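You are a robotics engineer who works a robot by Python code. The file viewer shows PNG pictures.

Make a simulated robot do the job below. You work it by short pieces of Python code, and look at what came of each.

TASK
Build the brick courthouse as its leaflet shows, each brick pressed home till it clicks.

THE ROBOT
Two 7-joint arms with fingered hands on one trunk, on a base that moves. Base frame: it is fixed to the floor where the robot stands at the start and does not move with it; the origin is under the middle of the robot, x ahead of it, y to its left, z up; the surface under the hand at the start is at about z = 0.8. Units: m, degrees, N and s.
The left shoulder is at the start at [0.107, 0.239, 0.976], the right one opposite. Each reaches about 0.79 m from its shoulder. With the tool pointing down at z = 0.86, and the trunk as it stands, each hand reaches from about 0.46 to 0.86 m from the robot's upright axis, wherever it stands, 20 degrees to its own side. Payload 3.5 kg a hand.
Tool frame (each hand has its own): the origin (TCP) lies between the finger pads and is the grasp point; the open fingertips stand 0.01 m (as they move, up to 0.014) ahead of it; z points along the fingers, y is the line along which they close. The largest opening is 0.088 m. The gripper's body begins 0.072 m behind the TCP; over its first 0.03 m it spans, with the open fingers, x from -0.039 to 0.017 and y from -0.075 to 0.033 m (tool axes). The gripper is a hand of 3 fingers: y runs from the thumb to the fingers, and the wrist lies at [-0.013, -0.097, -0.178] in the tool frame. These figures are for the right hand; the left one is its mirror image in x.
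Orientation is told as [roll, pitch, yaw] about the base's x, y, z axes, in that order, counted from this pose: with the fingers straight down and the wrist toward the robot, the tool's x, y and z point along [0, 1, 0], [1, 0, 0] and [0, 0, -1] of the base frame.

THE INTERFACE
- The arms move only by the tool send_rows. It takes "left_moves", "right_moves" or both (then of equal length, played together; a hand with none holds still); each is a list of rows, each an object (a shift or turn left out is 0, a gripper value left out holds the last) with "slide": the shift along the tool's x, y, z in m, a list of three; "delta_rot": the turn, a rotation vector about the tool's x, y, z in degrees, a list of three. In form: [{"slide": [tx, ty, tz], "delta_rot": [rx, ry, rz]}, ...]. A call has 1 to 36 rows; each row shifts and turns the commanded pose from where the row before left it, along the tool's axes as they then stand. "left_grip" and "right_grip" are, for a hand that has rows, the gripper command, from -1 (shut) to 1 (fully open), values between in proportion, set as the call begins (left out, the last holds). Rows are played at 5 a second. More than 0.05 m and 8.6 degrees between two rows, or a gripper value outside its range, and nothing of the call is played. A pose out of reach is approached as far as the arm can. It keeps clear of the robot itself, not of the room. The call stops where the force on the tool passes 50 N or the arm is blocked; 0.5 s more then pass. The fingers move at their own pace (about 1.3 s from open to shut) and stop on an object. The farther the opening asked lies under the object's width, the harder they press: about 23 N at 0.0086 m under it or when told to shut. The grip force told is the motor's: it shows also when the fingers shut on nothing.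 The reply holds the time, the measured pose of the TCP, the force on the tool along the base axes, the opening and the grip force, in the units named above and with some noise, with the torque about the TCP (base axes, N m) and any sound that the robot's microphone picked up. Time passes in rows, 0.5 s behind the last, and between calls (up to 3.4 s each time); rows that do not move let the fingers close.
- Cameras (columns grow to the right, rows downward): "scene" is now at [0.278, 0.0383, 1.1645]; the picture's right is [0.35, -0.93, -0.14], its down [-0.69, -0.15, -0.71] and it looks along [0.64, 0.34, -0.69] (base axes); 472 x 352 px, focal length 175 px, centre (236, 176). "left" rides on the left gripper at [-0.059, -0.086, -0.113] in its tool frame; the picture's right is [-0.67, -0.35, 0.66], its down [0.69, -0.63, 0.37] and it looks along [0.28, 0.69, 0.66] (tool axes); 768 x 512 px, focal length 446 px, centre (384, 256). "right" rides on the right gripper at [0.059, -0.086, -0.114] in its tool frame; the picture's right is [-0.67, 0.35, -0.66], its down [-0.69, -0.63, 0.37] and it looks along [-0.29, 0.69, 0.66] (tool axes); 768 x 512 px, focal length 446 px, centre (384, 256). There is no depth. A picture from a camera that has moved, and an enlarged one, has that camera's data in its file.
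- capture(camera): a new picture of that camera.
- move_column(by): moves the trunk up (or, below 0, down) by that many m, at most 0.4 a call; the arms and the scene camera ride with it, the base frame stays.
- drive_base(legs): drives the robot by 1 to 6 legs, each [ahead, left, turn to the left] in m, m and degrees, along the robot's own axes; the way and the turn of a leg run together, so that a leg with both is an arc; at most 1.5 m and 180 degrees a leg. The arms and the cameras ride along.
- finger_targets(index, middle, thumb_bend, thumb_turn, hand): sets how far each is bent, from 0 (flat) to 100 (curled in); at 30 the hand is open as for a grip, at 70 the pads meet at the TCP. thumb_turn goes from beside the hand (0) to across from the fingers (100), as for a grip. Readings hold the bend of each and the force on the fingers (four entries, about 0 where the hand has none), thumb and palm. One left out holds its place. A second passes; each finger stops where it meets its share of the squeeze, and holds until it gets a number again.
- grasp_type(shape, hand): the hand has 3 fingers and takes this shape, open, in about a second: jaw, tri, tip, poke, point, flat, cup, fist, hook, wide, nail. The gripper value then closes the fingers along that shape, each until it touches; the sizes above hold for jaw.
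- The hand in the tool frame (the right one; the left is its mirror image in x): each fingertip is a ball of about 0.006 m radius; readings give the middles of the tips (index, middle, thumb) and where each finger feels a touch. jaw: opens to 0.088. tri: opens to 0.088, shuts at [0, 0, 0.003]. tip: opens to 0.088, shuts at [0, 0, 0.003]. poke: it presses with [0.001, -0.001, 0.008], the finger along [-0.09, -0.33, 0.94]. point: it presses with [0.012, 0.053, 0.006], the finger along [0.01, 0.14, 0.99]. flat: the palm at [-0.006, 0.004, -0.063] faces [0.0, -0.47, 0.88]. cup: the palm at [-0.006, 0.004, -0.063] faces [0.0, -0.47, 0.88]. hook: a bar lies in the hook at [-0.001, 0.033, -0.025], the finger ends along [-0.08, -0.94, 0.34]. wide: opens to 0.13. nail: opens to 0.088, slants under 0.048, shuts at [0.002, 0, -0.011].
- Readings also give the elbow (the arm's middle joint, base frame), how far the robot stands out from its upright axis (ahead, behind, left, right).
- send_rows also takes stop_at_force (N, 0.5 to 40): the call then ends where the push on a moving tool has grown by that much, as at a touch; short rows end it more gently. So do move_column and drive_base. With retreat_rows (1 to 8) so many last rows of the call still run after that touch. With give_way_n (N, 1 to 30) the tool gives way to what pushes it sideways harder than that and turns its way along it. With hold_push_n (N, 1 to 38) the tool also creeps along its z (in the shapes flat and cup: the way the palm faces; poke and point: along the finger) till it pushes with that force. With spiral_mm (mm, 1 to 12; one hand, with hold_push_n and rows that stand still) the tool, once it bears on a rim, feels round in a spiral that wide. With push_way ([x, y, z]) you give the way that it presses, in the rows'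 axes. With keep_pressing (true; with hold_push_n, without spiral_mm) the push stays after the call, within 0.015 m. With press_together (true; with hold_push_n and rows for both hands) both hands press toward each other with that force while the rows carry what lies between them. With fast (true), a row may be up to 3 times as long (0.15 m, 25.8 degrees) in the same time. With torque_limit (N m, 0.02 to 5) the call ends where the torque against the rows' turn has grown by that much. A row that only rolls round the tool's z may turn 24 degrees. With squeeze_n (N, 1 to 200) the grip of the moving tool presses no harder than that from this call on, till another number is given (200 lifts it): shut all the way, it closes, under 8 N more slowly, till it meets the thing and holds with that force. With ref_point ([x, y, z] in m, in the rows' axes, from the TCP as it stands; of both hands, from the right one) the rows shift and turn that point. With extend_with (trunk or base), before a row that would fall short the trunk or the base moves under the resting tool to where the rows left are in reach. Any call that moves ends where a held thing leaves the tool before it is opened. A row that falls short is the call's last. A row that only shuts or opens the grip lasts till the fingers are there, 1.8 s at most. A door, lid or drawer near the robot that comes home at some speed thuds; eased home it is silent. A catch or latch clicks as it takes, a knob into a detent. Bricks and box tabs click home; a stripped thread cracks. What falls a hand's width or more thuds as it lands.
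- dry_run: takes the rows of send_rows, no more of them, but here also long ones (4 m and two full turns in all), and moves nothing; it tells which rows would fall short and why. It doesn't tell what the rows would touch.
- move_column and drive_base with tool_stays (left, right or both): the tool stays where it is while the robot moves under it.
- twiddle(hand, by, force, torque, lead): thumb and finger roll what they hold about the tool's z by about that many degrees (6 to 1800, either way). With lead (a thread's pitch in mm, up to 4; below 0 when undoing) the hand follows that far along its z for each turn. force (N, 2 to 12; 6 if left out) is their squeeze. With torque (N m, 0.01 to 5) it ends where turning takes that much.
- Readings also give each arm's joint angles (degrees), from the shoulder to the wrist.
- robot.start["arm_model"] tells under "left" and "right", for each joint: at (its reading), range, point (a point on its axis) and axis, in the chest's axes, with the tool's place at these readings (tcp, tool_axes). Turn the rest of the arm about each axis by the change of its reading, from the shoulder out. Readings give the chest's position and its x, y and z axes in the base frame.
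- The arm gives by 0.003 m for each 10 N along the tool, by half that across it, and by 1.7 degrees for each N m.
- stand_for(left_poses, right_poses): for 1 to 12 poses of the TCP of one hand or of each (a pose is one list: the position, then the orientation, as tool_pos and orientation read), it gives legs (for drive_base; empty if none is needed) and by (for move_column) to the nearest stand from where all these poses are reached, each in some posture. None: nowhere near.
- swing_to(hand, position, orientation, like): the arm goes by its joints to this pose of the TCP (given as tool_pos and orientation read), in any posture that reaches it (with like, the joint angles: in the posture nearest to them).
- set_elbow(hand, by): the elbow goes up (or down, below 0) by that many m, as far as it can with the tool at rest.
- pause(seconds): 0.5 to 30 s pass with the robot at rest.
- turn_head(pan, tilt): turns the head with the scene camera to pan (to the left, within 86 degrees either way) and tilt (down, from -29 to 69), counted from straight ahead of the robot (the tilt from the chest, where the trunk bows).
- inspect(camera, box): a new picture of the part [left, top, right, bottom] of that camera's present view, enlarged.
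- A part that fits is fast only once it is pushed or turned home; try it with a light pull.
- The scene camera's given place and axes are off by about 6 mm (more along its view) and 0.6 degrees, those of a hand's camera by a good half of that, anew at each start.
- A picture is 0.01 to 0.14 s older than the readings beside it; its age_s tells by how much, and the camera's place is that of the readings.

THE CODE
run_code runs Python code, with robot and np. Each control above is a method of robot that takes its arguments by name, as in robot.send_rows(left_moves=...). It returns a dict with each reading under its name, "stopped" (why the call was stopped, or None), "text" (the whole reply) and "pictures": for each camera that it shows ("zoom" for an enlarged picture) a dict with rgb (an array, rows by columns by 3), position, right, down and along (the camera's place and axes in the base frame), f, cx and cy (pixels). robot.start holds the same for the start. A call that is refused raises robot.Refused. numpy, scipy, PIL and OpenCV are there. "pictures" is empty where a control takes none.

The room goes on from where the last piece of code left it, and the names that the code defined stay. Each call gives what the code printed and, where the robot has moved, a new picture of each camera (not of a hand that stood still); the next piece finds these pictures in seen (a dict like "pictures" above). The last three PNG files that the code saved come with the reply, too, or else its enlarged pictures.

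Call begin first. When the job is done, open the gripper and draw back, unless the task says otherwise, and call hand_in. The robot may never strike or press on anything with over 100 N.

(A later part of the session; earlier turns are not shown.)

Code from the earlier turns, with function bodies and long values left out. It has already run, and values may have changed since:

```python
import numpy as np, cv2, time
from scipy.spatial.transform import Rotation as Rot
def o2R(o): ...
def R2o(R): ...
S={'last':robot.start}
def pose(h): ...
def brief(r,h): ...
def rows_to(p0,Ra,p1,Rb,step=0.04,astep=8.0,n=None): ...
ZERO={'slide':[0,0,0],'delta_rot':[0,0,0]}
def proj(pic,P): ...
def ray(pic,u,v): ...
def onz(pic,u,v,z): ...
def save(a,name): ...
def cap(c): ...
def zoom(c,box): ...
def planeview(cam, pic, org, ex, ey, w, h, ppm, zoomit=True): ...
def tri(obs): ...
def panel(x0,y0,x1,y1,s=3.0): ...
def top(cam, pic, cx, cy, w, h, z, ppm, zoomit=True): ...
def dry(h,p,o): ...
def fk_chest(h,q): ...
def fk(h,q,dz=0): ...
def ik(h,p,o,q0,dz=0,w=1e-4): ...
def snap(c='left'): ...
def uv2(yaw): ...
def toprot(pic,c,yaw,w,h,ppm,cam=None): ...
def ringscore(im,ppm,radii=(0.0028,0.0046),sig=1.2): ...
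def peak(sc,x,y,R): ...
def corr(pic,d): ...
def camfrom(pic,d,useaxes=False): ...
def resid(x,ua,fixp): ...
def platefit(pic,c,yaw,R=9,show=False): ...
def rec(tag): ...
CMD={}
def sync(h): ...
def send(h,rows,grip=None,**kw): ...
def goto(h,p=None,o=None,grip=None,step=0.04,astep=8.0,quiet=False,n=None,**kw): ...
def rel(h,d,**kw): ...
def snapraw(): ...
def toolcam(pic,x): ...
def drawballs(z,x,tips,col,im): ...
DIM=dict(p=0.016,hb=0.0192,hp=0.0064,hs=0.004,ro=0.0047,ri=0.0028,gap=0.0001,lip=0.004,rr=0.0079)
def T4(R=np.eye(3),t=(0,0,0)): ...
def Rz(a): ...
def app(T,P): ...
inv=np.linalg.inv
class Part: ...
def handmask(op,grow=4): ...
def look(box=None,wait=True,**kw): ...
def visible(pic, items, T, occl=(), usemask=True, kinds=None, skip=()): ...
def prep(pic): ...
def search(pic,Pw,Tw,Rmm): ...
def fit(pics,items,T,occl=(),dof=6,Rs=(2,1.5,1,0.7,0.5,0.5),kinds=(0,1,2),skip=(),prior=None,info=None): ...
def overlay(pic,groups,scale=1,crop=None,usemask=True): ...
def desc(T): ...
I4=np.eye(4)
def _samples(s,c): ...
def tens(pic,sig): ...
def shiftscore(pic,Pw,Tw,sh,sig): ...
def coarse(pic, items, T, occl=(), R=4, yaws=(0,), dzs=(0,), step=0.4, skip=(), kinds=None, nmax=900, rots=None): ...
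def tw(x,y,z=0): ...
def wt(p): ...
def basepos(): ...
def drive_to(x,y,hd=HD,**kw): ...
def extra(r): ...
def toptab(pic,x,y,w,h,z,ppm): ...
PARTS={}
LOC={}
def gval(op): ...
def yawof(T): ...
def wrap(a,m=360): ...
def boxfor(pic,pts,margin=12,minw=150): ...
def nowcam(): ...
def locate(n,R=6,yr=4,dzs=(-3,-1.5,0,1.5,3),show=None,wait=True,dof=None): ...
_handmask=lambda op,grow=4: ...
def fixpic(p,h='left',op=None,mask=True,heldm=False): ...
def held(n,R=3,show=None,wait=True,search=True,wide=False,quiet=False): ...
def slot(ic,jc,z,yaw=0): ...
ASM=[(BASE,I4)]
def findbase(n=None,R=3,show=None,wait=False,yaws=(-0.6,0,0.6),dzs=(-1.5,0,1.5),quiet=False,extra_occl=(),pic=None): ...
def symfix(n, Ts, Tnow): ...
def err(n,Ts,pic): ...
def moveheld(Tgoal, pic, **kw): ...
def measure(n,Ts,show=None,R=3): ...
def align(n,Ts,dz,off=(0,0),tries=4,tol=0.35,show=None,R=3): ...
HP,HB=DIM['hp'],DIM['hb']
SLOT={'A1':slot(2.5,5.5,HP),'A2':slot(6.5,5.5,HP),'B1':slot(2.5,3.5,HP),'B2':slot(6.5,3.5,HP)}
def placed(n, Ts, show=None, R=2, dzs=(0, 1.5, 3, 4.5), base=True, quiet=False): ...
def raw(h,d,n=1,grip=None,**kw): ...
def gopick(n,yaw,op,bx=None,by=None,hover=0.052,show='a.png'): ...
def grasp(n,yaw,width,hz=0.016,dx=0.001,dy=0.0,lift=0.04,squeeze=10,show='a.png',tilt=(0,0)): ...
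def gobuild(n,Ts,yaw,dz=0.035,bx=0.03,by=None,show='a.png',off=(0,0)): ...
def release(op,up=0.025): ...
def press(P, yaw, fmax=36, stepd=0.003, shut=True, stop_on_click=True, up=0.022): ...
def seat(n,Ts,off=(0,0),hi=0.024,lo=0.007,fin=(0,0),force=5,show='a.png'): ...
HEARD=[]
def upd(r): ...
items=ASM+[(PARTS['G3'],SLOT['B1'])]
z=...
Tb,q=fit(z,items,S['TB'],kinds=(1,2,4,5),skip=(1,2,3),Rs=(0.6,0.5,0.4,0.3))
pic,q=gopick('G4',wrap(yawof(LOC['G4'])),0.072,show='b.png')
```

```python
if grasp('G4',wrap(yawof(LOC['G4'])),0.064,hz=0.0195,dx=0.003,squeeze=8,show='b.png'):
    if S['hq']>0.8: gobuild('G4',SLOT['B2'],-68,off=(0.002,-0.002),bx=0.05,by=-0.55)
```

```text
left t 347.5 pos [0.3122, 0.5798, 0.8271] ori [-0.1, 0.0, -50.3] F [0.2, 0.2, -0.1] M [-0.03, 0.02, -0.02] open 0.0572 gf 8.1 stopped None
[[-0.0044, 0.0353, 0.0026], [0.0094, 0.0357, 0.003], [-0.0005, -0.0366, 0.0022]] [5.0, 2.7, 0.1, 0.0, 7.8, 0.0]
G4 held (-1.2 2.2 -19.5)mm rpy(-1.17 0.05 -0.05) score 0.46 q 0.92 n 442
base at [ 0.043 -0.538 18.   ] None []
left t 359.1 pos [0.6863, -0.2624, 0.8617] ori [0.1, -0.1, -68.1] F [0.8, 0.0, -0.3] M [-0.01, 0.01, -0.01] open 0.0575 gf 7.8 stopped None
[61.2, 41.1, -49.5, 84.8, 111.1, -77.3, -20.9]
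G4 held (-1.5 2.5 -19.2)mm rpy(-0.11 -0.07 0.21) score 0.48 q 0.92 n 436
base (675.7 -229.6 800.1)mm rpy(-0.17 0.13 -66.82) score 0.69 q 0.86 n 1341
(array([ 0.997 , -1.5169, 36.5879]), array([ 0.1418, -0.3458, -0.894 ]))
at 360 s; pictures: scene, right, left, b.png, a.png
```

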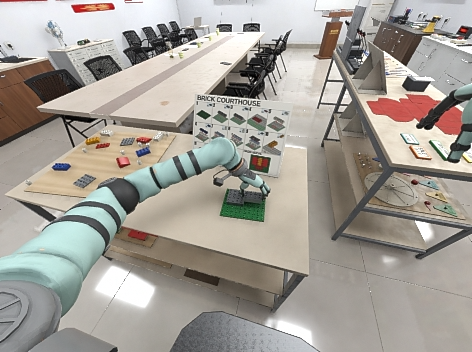

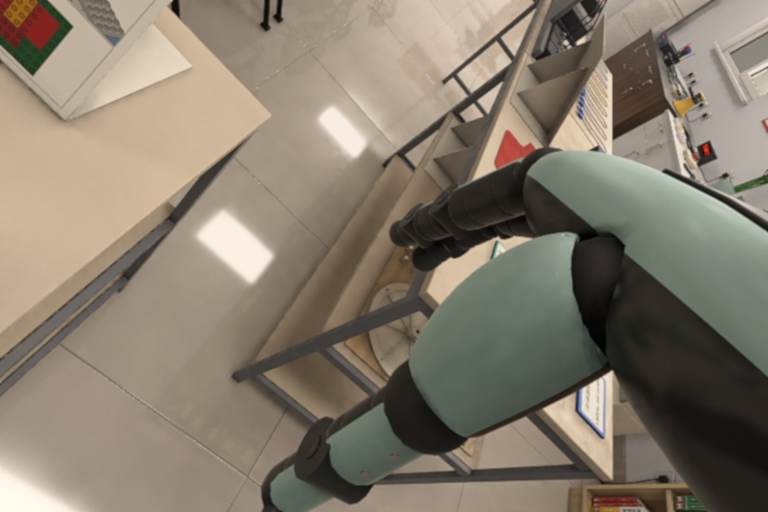

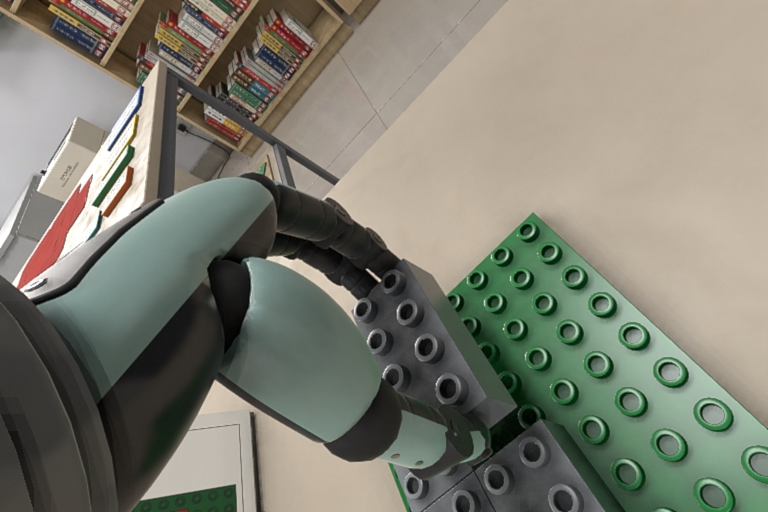

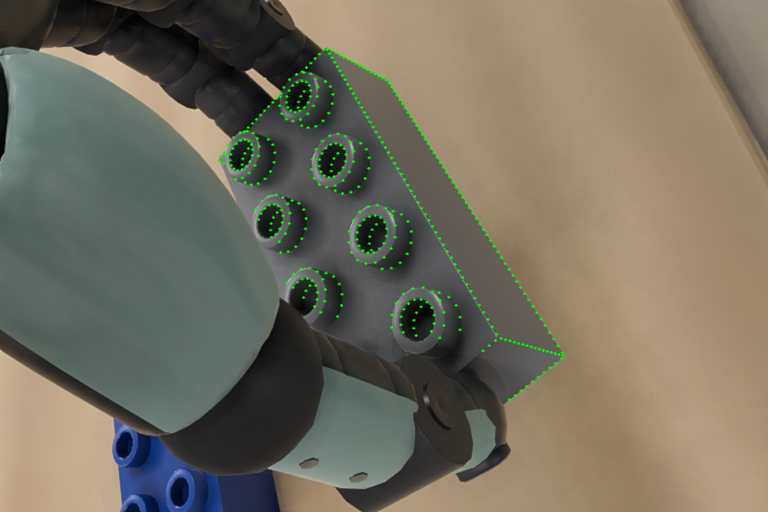

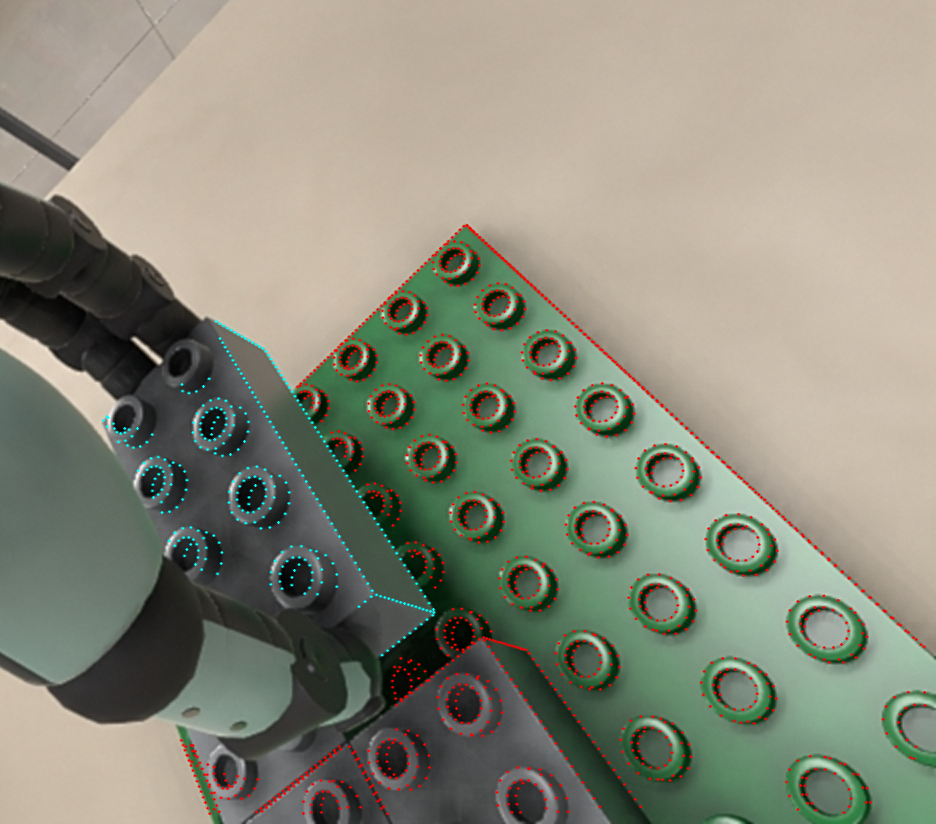

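```python
def tilted(Ts,th,px=0.032,py=0.0,axis='y'):
    return Ts@T4(t=[px,py,0])@T4(Rot.from_euler(axis,th,degrees=True).as_matrix())@T4(t=[-px,-py,0])
TsT=tilted(SLOT['B2'],9)
res=seat('G4',TsT,off=(0.0015,-0.002),fin=(0.0,-0.0003),lo=0.008,force=3)
print(S['last']['left_finger forces'],S['last'].get('left_touch'),S['last']['left_moment'])
```

```text
err mm [ 0.6  -1.53 31.71] deg [ 0.09 -9.31 -0.91] q 0.93 0.86 F [-0.04, 0.17, -0.18] H (-1.5 2.5 -19.2)mm rpy(-0.09 -0.04 0.21)
  err mm [ 2.5  -1.89 23.42] deg [-0.57 -0.1   0.57] q 0.94 0.83 F [0.16, 0.01, -0.17] H (-1.5 2.6 -19.3)mm rpy(-0.64 -0.05 0.60)
  err mm [ 1.2  -1.84 23.91] deg [-0.1   0.01  0.08] q 0.93 0.83 F [-0.51, 0.03, 0.0] H (-1.5 2.6 -19.3)mm rpy(-0.63 -0.03 0.63)
  err mm [ 1.44 -1.51 23.59] deg [ 1.45  0.57 -0.85] q 0.93 0.83 F [-0.04, 0.33, -0.09] H (-1.2 2.9 -19.5)mm rpy(1.05 0.52 -0.06)
  err mm [ 1.49 -2.35  8.07] deg [ 0.02 -0.1  -0.04] q 0.91 0.85 F [-0.25, 0.31, -0.11] H (-1.2 2.9 -19.6)mm rpy(1.06 0.46 -0.09)
  err mm [ 1.5  -2.36  8.08] deg [ 0.02 -0.1  -0.03] q 0.92 0.85 F [-0.11, 0.04, 0.0] H (-1.2 2.9 -19.6)mm rpy(1.03 0.46 -0.09)
  err mm [-0.12 -0.57  8.52] deg [ 0.03 -0.15  0.57] q 0.93 0.85 F [-0.04, 0.31, -0.06] H (-1.2 3.0 -19.6)mm rpy(0.95 0.40 0.51)
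   >> ["stopped in row 10 (left hand): the force on the tool changed by as much as was asked; the commanded pose now lies on the row's line, as far along as the tool got"]
  err mm [0.02 0.2  1.89] deg [ 0.71 -0.24 -0.31] q 0.91 0.87 F [1.07, -0.2, 1.71] H (-1.3 3.6 -19.4)mm rpy(1.79 0.26 -0.27)
[5.1, 3.2, 0.1, 0.1, 9.1, 0.0] [[-0.0044, 0.0316, 0.0045], [0.0098, 0.0313, 0.0027], [0.0003, -0.0338, 0.0022]] [0.0, 0.04, 0.02]
at 369 s; pictures: scene, left, a.png
```

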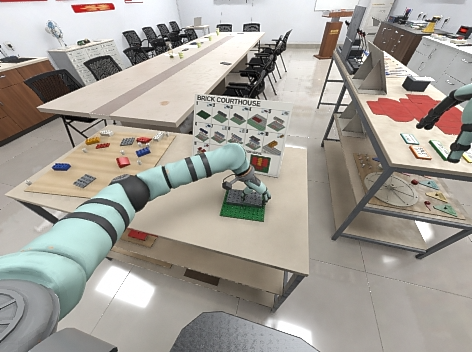

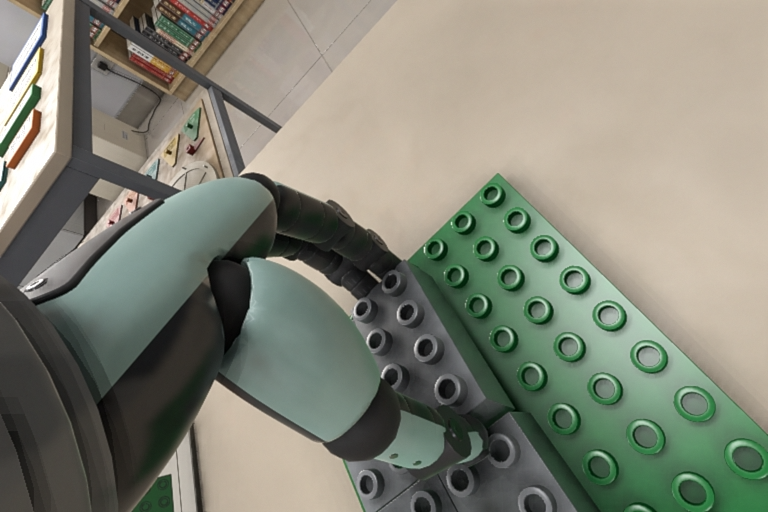

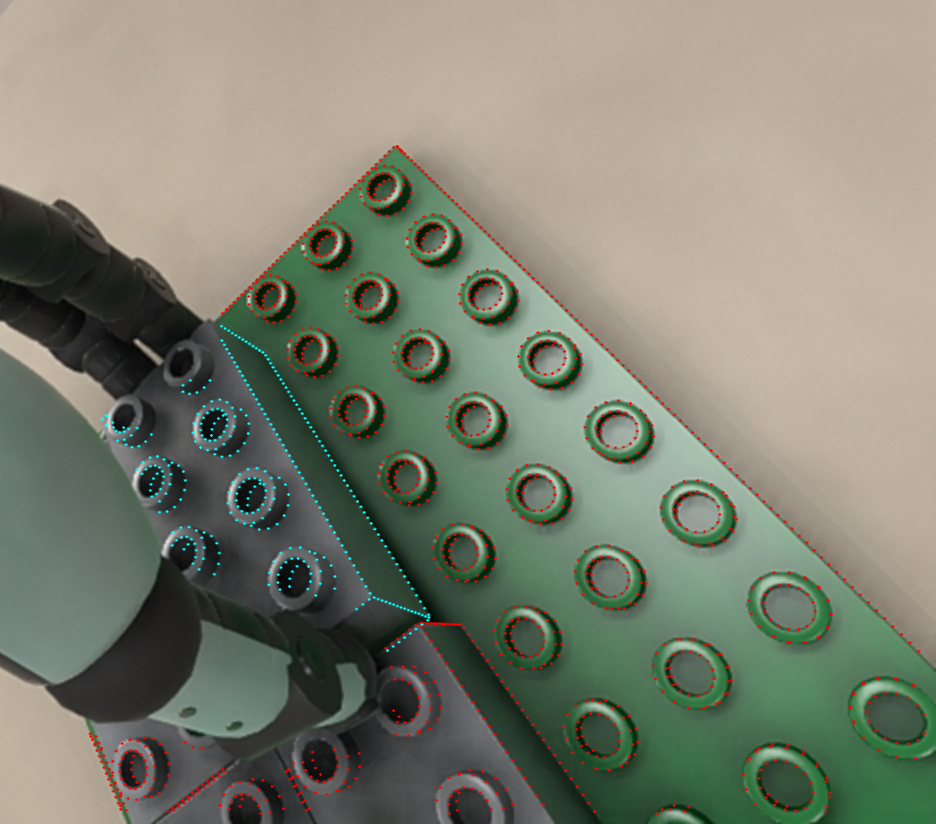

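```python
release(0.069)
e,a,q=placed('G4',SLOT['B2'],R=3,show='a.png')
```

```text
left t 370.1 pos [0.686, -0.2648, 0.832] ori [-1.1, 8.7, -66.8] F [-0.2, 0.1, 0.7] M [-0.04, 0.01, -0.01] open 0.0678 gf 0.0 stopped None
G4 placed err mm [0.28 0.07 6.64] deg [ 0.87  7.92 -0.05] q 0.91 n 524 base q 0.81
at 372 s; pictures: scene, left, a.png
```

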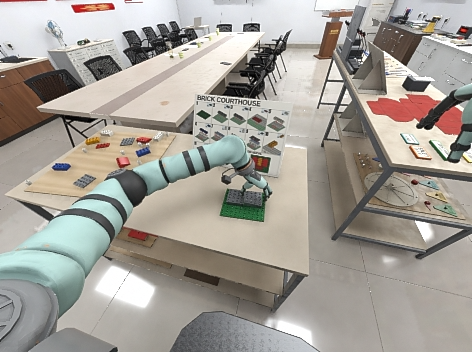

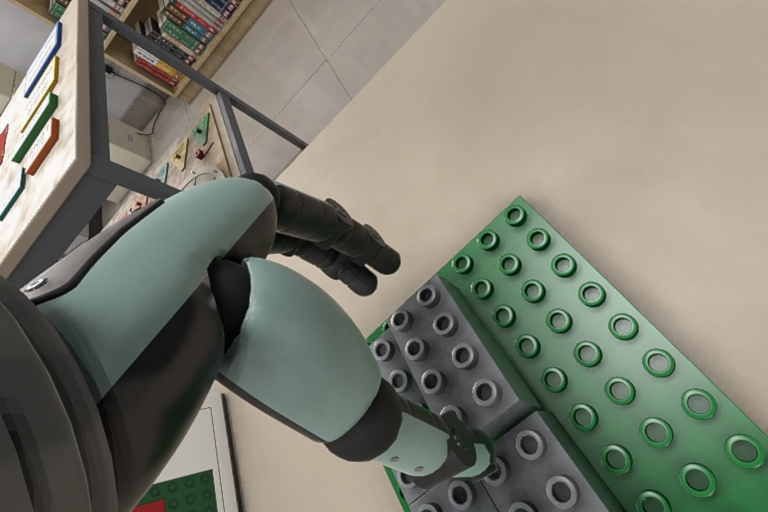

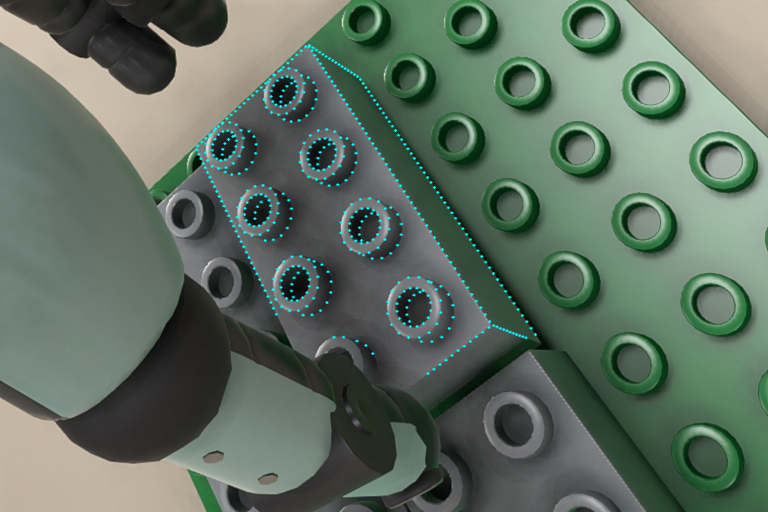

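```python
r=rel('left',[0,0,0.008],quiet=True)
c=press(app(S['TB'],SLOT['B2'][:3,3]+[-0.013,0.002,HB+0.0085+DIM['hs']]),-67,fmax=8,stepd=0.002)
e,a,q=placed('G4',SLOT['B2'],R=3,show='a.png')
```

```text
press [(0, np.float64(10.5), 2, ''), (0, np.float64(10.1), 1, ''), (0, np.float64(6.7), 0, ''), (0, np.float64(6.1), 1, ''), (0, np.float64(5.2), 0, ''), (6, np.float64(4.1), 1, ''), (8, np.float64(2.4), 0, '')] None
G4 placed err mm [-0.02 -0.02  3.28] deg [ 0.58 -0.48  0.01] q 0.84 n 493 base q 0.88
at 389 s; pictures: scene, left, a.png
```

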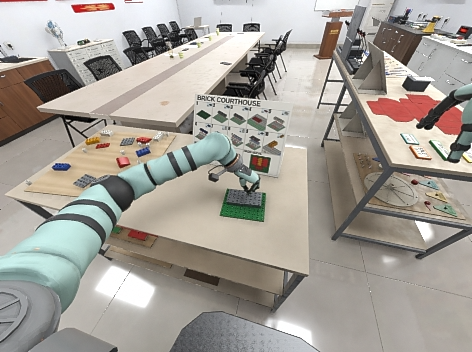

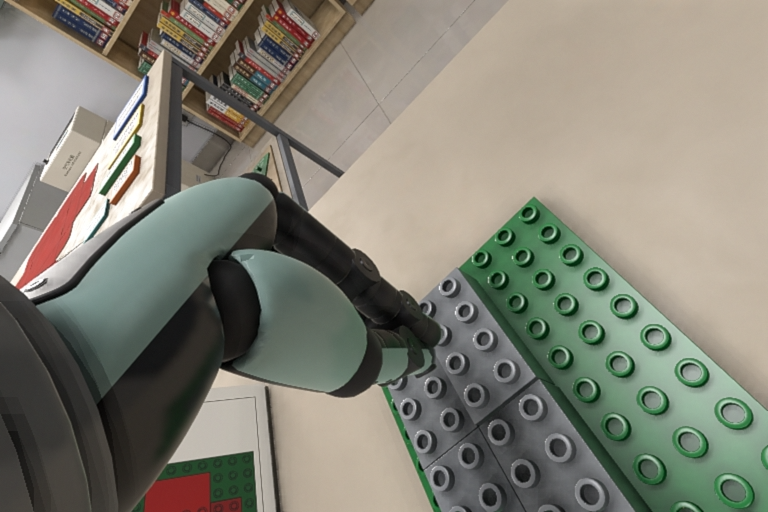

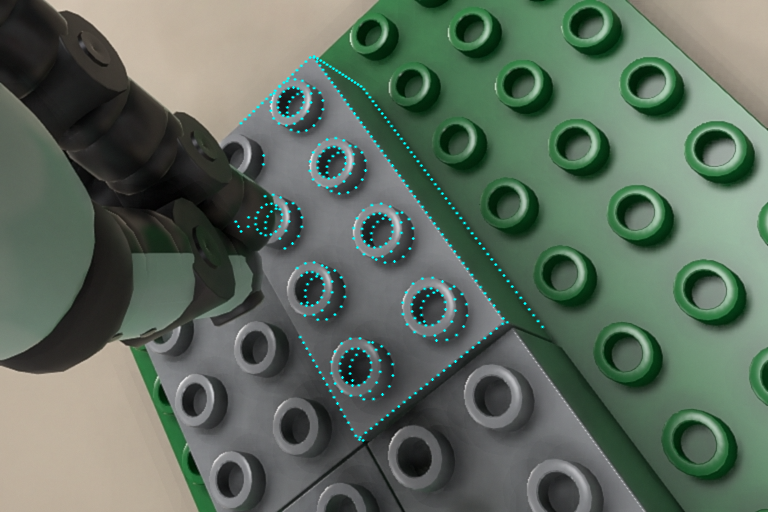

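```python
c=press(app(S['TB'],SLOT['B2'][:3,3]+[0.0,0.0025,HB+0.0033+DIM['hs']]),-67,fmax=33)
e,a,q=placed('G4',SLOT['B2'],R=3,show='a.png')
```

```text
HEARD 399.9 click
press [(0, np.float64(9.8), 1, ''), (4, np.float64(9.1), 0, ''), (10, np.float64(8.7), 2, ''), (17, np.float64(8.2), 3, ''), (18, np.float64(7.8), 2, ''), (21, np.float64(4.4), 1, ''), (24, np.float64(1.9), 2, ''), (30, np.float64(2.6), 1, ''), (36, np.float64(1.2), 3, 'click')] None
G4 placed err mm [0.07 0.08 0.02] deg [-0.16 -0.09  0.02] q 0.91 n 396 base q 0.85
at 405 s; pictures: scene, left, a.png
```

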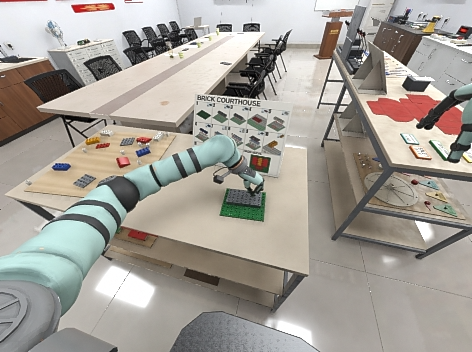

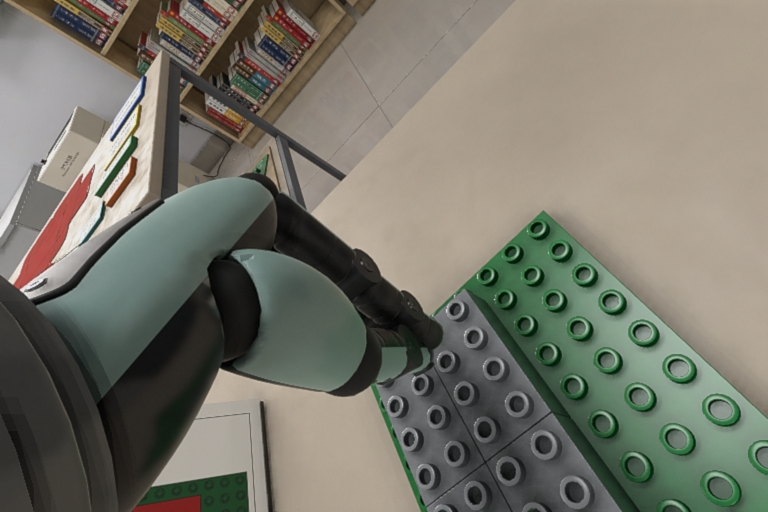

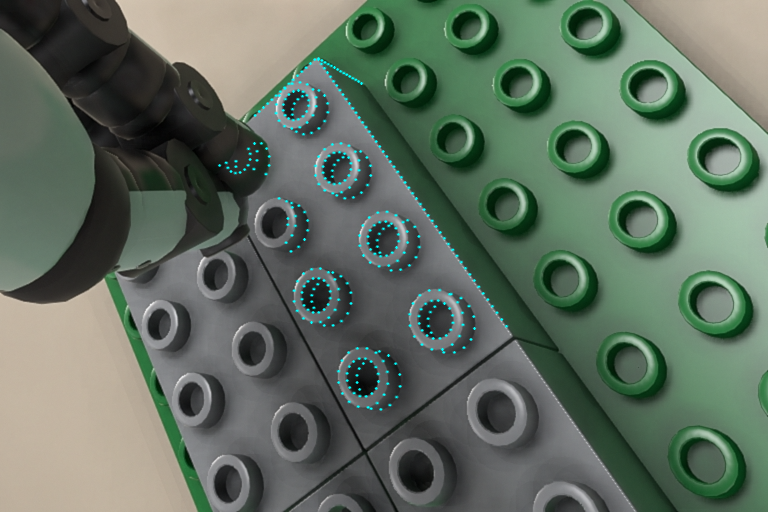

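```python
ASM.append((PARTS['G4'],SLOT['B2']))
r=goto('left',np.r_[CMD['left'][0][:2],0.96],quiet=True)
r=upd(robot.turn_head(pan=0,tilt=69)); s1=cap('scene'); save(cv2.resize(s1['rgb'],None,fx=2,fy=2),'a.png')
r=upd(robot.move_column(by=-0.12)); print(r['chest position'],r['stands out']); brief(r,'left')
s2=cap('scene'); save(cv2.resize(s2['rgb'],None,fx=2,fy=2),'b.png'); sync('left'); print(s1['position'],s2['position'])
```

```text
[0.2757, -0.4764, 1.015] [0.585, 0.254, 0.48, 0.553]
left t 412.2 pos [0.6882, -0.2588, 0.8407] ori [0.2, 0.2, -67.0] F [-0.2, 0.2, 0.0] M [-0.02, 0.01, 0.01] open 0.0 gf 7.8 stopped None
[ 0.3236 -0.4615  1.3162] [ 0.4008 -0.4364  1.1621]
at 413 s; pictures: scene, right, left, a.png, b.png
```

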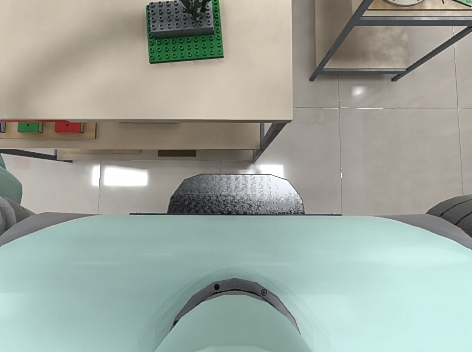

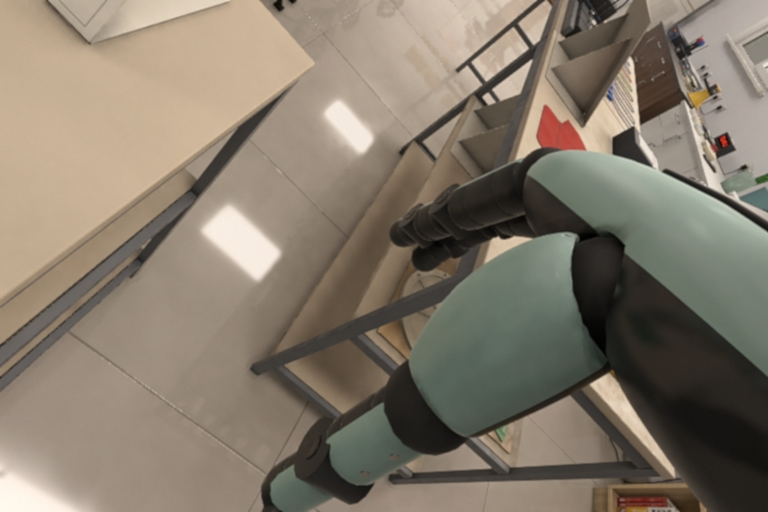

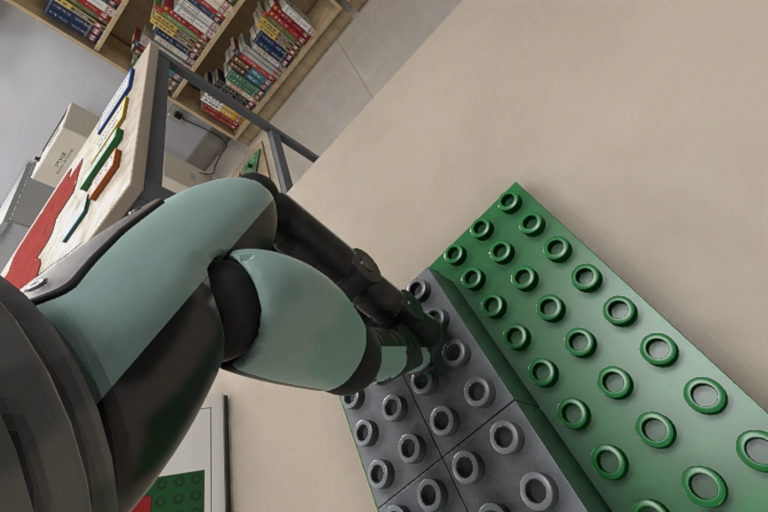

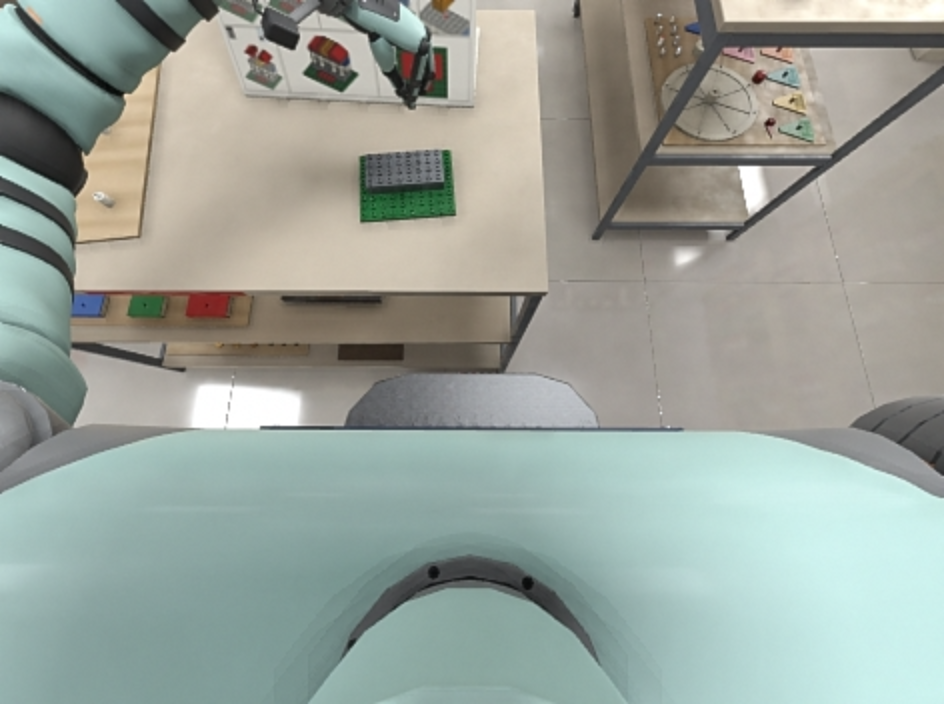

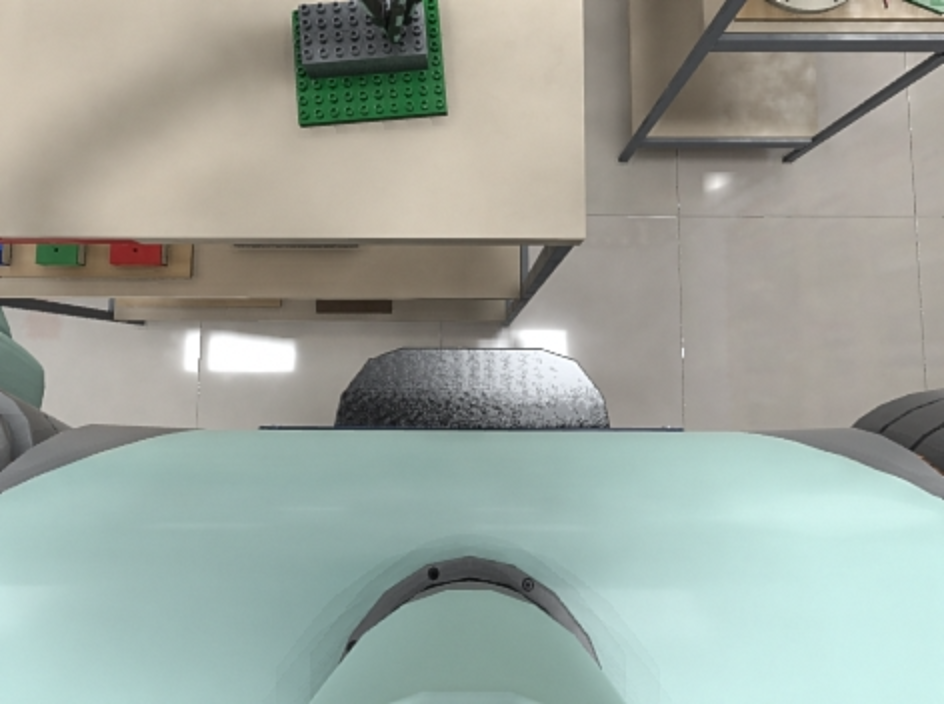

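```python
r=goto('left',np.r_[CMD['left'][0][:2],0.96])
r=upd(robot.turn_head(pan=15,tilt=25)); print(S['last']['right_tool_pos'])
src14=r'''
QREF=np.array([65,50,-55,95,80,-70,40.])
def best_stand(p,yaw,bxs=np.arange(-0.10,0.101,0.04),tilt=(0,0),verbose=False):
    b=basepos(); x,y=wt(p); out=[]; q0=QREF.copy(); q0[6]=np.clip(70+1.3*(yaw),-60,130); q0[4]=np.clip(80-0.5*yaw,50,130)
    for bx in bxs:
        for dy in (-0.08,0,0.08,0.16,0.24):
            by=y-dy; pp=np.array(p)-tw(bx-b[0],by-b[1])
            q,e,m=ik('left',pp,[tilt[0],tilt[1],yaw],q0,w=2e-3)
            if e<1.5e-3:
                sc=min(m,38)-0.25*abs(q[3]-90)-max(0,35-abs(q[5]))-0.5*max(0,25-q[1]); out.append((sc,bx,by,q))
    out.sort(key=lambda t:-t[0])
    if verbose or not out: print([(round(o[0]),round(o[1],2),round(o[2],2),o[3].round()) for o in out[:3]])
    return out[0][1:3] if out else None
def gopick(n,yaw,op,bx=None,by=None,hover=0.052,show='a.png'):
    T=LOC[n]
    if CMD['left'][0][2]<0.955: goto('left',np.r_[CMD['left'][0][:2],0.96],quiet=True)
    if bx is None: bx,by=best_stand(T[:3,3]+[0,0,0.02],yaw,verbose=True)
    b=basepos()
    if abs(b[0]-bx)>0.02 or abs(b[1]-by)>0.04:
        goto('left',tw(b[0]+0.57,b[1]+0.15,0.96),[0,0,float(np.clip(yaw,-40,30))],grip=gval(op),quiet=True)
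        if bx>0.06 and abs(b[1]-by)>0.15: drive_to(0.05,by)
        drive_to(bx,by)
    goto('left',np.r_[T[:2,3],0.93],[0,0,yaw],grip=gval(op),quiet=True)
    r=goto('left',np.r_[T[:2,3],T[2,3]+hover],[0,0,yaw]); print(r['left_joint angles'],r['left_elbow'])
    return locate(n,show=show)
def gobuild(n,Ts,yaw,dz=0.035,bx=None,by=None,show='a.png',off=(0,0)):
    goto('left',np.r_[CMD['left'][0][:2],0.96],step=0.025,quiet=True)
    R=o2R([0,0,yaw]); Tg=S['TB']@Ts; p=Tg[:3,3]+S['TB'][:3,:3]@[off[0],off[1],dz]-R@S['H'][:3,3]
    if bx is None: bx,by=best_stand(p-[0,0,0.02],yaw,bxs=np.arange(-0.10,0.061,0.04),verbose=True)
    b=basepos()
    if abs(b[0]-bx)>0.02 or abs(b[1]-by)>0.04:
        goto('left',tw(b[0]+0.57,b[1]+0.15,0.96),[0,0,yaw],step=0.03,quiet=True)
        if b[0]>0.06: drive_to(0.04,b[1])
        drive_to(bx,by)
    goto('left',np.r_[p[:2],max(0.96,p[2])],R,quiet=True)
    r=goto('left',p,R,step=0.025); print(r['left_joint angles'],r['left_elbow'])
    held(n); pic=findbase(n,R=7,show=show,dzs=(-3,-1.5,0,1.5,3)); print(err(n,Ts,pic)[:2])
'''
open('lib13.py','w').write(src14); exec(src14)
SLOT.update(RP=slot(4.5,1.5,HP),W1=slot(2.5,5.5,HP+HB),W2=slot(6.5,5.5,HP+HB),Bl1=slot(2.5,5.5,HP+2*HB),Bl2=slot(6.5,5.5,HP+2*HB))
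pic,q=gopick('RP',wrap(yawof(LOC['RP'])),0.074,hover=0.04,show='b.png')
```

```text
left t 415.8 pos [0.69, -0.2594, 0.9576] ori [0.0, 0.4, -67.0] F [-0.2, -0.2, -0.1] M [0.04, 0.0, -0.01] open 0.0 gf 7.7 stopped None
[0.7407, -0.5786, 1.0498]
[(34, np.float64(0.1), np.float64(0.24), array([ 74.,  45., -28.,  76., 108., -94.,  -2.])), (34, np.float64(0.1), np.float64(0.32), array([ 79.,  38., -34.,  75., 102., -90.,   5.])), (34, np.float64(0.1), np.float64(0.16), array([  70.,   50.,  -21.,   72.,  113., -100.,   -9.]))]
base at [ 0.051  0.243 18.5  ] None []
base at [ 0.1    0.242 18.3  ] None []
left t 430.0 pos [0.5974, 0.6187, 0.8463] ori [0.1, -0.2, -44.8] F [-0.4, 0.2, 0.2] M [-0.01, 0.01, 0.0] open 0.0772 gf 0.1 stopped None
[84.0, 54.2, -46.9, 76.9, 117.2, -81.0, -4.4] [0.258, 0.7583, 0.9736]
RP at (597.7 622.8 806.9)mm rpy(0.00 0.00 -44.91) score 0.52 q 0.96
at 430 s; pictures: scene, right, left, b.png
```

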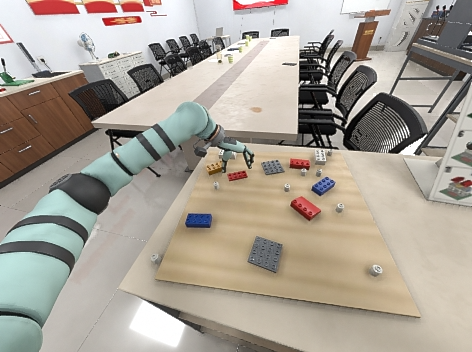

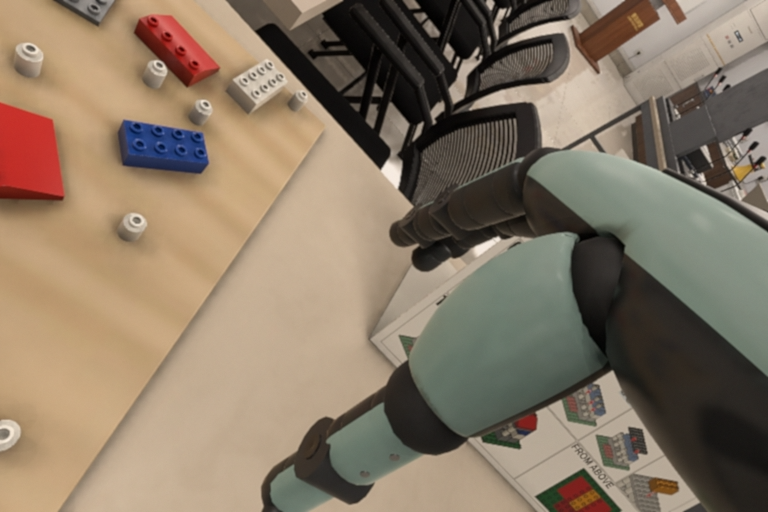

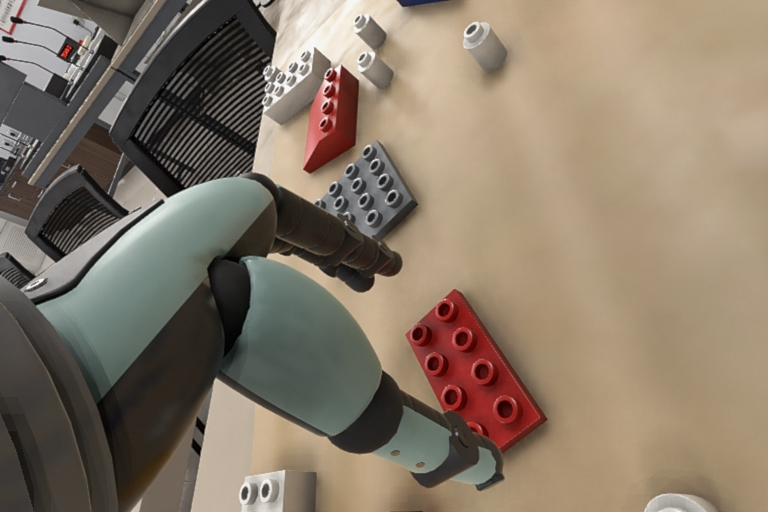

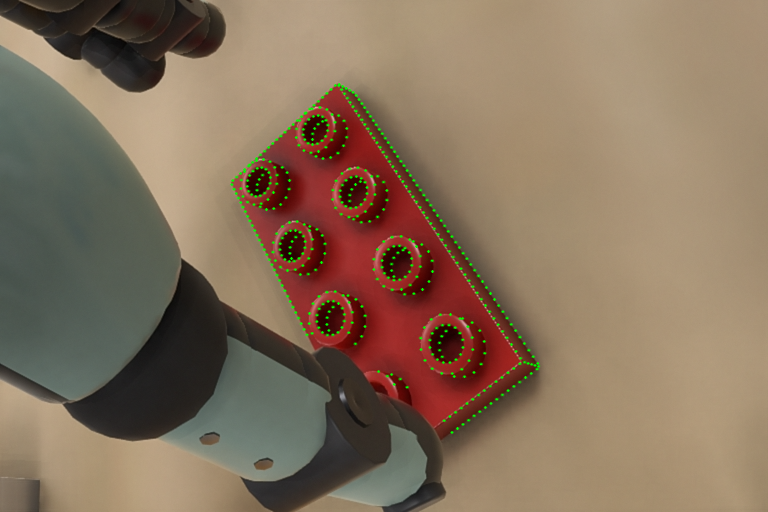

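```python
print(S['last']['left_fingertips'],S['last']['left_bend'])
r=rel('left',[0,0,0.015],quiet=True)
r=upd(robot.grasp_type(shape='jaw',hand='left')); r=upd(robot.pause(seconds=0.5)); print(r['left_fingertips'],r['left_bend'],r['left_opening'])
r=send('left',[ZERO]*3,gval(0.072)); r=upd(robot.pause(seconds=0.5)); print(r['left_fingertips'],r['left_bend'],r['left_opening'])
```

```text
[[-0.0049, 0.0401, 0.0048], [0.0089, 0.0434, 0.0027], [0.0005, -0.0435, 0.0036]] [36.0, 36.0, 36.0, 98.0]
[[-0.0052, 0.0497, 0.002], [0.0096, 0.0493, 0.0032], [-0.0001, -0.0507, 0.0016]] [30.0, 30.0, 34.0, 97.0] 0.0827
[[-0.0046, 0.0371, 0.0058], [0.0089, 0.0423, 0.0025], [-0.0006, -0.0433, 0.0018]] [38.0, 37.0, 39.0, 98.0] 0.0731
at 434 s; pictures: scene, left
```

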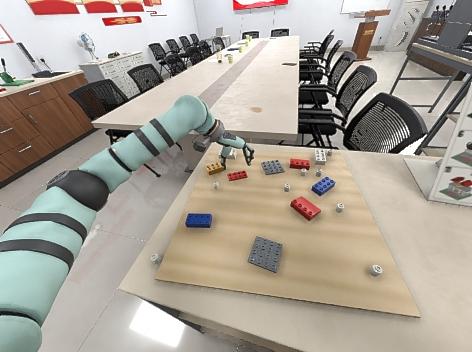

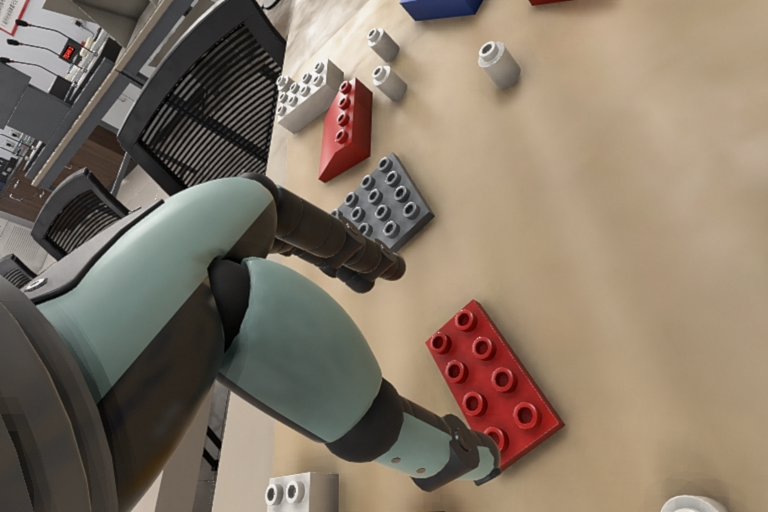

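```python
r=rel('left',[0,0,0.05],quiet=True)
for op in [0.064,0.05,0.035,0.02,0.05,0.064,0.072,0.08,0.088]:
    r=send('left',[ZERO]*3,gval(op)); r=upd(robot.pause(seconds=0.5)); print(op,r['left_opening'],r['left_fingertips'],r['left_bend'],r['left_grip_force'])
r=upd(robot.grasp_type(shape='flat',hand='left')); print(r['left_fingertips'],r['left_bend'])
r=upd(robot.grasp_type(shape='jaw',hand='left')); r=upd(robot.pause(seconds=0.5)); print(r['left_fingertips'],r['left_bend'],r['left_opening'])
r=send('left',[ZERO]*3,gval(0.072)); r=upd(robot.pause(seconds=0.5)); print(r['left_fingertips'],r['left_bend'],r['left_opening'])
```

```text
0.064 0.0635 [[-0.0049, 0.0382, 0.0036], [0.009, 0.0381, 0.0032], [-0.0004, -0.0387, 0.002]] [41.0, 41.0, 42.0, 99.0] 0.2
0.05 0.0494 [[-0.0055, 0.0304, 0.0043], [0.0097, 0.0315, 0.0022], [0.0003, -0.0312, 0.0017]] [47.0, 47.0, 49.0, 99.0] 0.1
0.035 0.0355 [[-0.0054, 0.0234, 0.0029], [0.0093, 0.0226, 0.0027], [0.0, -0.0241, 0.002]] [54.0, 54.0, 53.0, 100.0] 0.2
0.02 0.0182 [[-0.0046, 0.0164, 0.0038], [0.0086, 0.0159, 0.0035], [-0.0006, -0.0155, 0.0032]] [61.0, 61.0, 62.0, 100.0] 0.0
0.05 0.0493 [[-0.0052, 0.0299, 0.0028], [0.0087, 0.03, 0.0033], [-0.0002, -0.0315, 0.0032]] [48.0, 48.0, 47.0, 100.0] 0.1
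0.064 0.066 [[-0.0055, 0.0382, 0.0032], [0.0095, 0.0383, 0.0038], [-0.0002, -0.039, 0.0028]] [41.0, 41.0, 40.0, 99.0] 0.2
0.072 0.0738 [[-0.0047, 0.042, 0.0031], [0.0089, 0.0418, 0.0038], [0.0, -0.043, 0.0026]] [37.0, 37.0, 37.0, 98.0] 0.0
0.08 0.0797 [[-0.0053, 0.0463, 0.0035], [0.0094, 0.0455, 0.0032], [-0.0004, -0.0463, 0.002]] [33.0, 34.0, 34.0, 98.0] 0.1
0.088 0.0857 [[-0.0044, 0.0501, 0.0026], [0.0091, 0.0494, 0.0032], [0.0009, -0.0504, 0.0005]] [30.0, 30.0, 33.0, 97.0] 0.1
[[-0.01, 0.0778, -0.0178], [0.0088, 0.0864, -0.0132], [-0.0429, 0.0421, -0.0369]] [2.0, 2.0, 32.0, 13.0]
[[-0.0047, 0.0507, 0.0026], [0.0086, 0.0499, 0.0036], [0.0, -0.0517, 0.0009]] [31.0, 30.0, 35.0, 97.0] 0.0798
[[-0.0049, 0.0421, 0.0036], [0.0091, 0.0428, 0.0039], [0.0002, -0.0431, 0.0023]] [37.0, 38.0, 38.0, 98.0] 0.0719
at 456 s; pictures: scene, left
```

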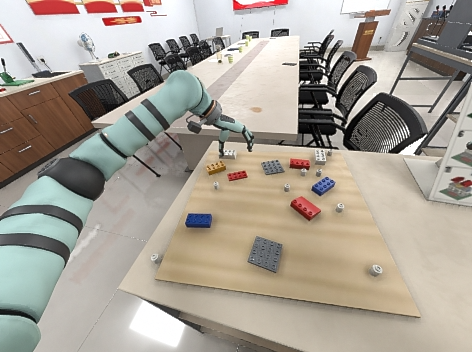

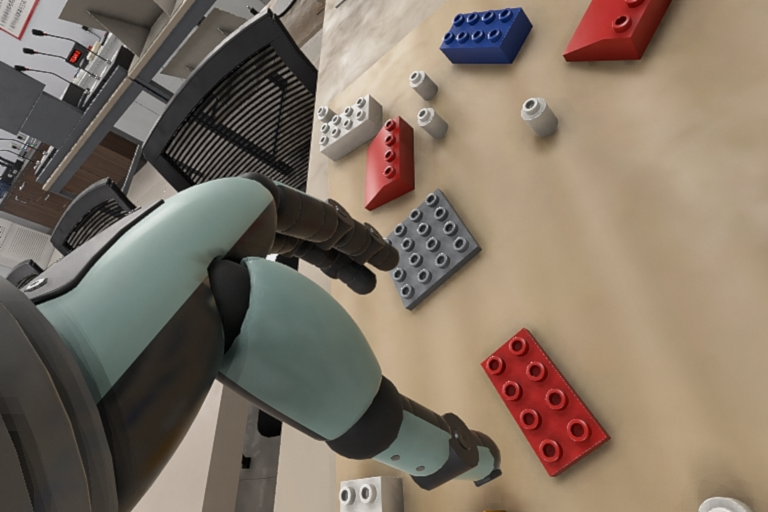

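```python
src15=r'''
def fingers_ok(op):
    for k in range(3):
        ft=np.array(upd(robot.pause(seconds=0.5))['left_fingertips'])
        if abs(ft[0,1]-ft[1,1])<0.0025 and abs(ft[0,2]-ft[1,2])<0.0028 and abs(ft[:2,1].mean()+ft[2,1])<0.003: return True
        print('fingers out of line',ft.tolist()); send('left',[ZERO]*4,gval(max(0.015,op-0.04))); send('left',[ZERO]*4,gval(op))
    return False
def grasp_flat(n,yaw,width,dx=0.002,squeeze=8,show='a.png',lift=0.03):
    T=LOC[n]; R=o2R([0,0,yaw]); p=T[:3,3]-R[:,0]*dx
    goto('left',np.r_[p[:2],max(CMD['left'][0][2],p[2]+0.03)],R,quiet=True)
    goto('left',p+[0,0,0.0135],R,step=0.008,quiet=True)
    F0=upd(robot.pause(seconds=0.5))['left_mean force'][2]
    for k in range(8):
        raw('left',[0,0,-0.001]); r=upd(robot.pause(seconds=0.5)); F=r['left_mean force'][2]-F0
        print(round((CMD['left'][0][2]-T[2,3])*1000,1),round(F,1),end='; ')
        if F>1.0: break
    r=send('left',[ZERO]*2,gval(width-0.003),squeeze_n=5)
    r=send('left',[ZERO]*3,gval(width-0.016),squeeze_n=5); r=send('left',[ZERO]*3,-1,squeeze_n=squeeze)
    brief(r,'left'); print(r['left_fingertips'],r['left_finger forces'],r.get('left_touch'))
    S['H']=inv(T4(pose('left')[1],CMD['left'][0]))@T
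    r=rel('left',[0,0,0.008],step=0.004,quiet=True); held(n)
    if S['hq']>0.7: r=rel('left',[0,0,lift],step=0.01,quiet=True); held(n,show=show)
'''
open('lib14.py','w').write(src15); exec(src15)
T=LOC['RP']; yaw=wrap(yawof(T))
goto('left',T[:3,3]+[0,0,0.038],[0,0,yaw],quiet=True); locate('RP')
grasp_flat('RP',yaw,0.064,dx=0.003)
```

```text
RP at (597.7 623.5 806.9)mm rpy(0.00 0.00 -44.95) score 0.59 q 0.96
12.5 0.3; 11.5 -0.1; 10.5 1.1; left t 465.5 pos [0.595, 0.6207, 0.8184] ori [0.2, -0.2, -44.8] F [0.2, -0.2, 5.4] M [0.0, 0.02, 0.0] open 0.0487 gf 8.0 stopped None
[[-0.0056, 0.0306, 0.0034], [0.009, 0.0336, 0.0027], [0.0008, -0.0289, 0.0027]] [5.2, 4.2, 0.0, 0.0, 8.4, 0.1] [[-0.0049, 0.0297, 0.0035], [0.0102, 0.0319, 0.008], [0.0015, -0.0292, 0.0059]]
RP held (-0.1 2.6 -12.3)mm rpy(1.14 -0.03 0.72) score 0.48 q 0.88 n 427
RP held (0.0 2.7 -12.4)mm rpy(1.32 -0.10 0.71) score 0.52 q 0.88 n 427
at 469 s; pictures: scene, left, a.png
```

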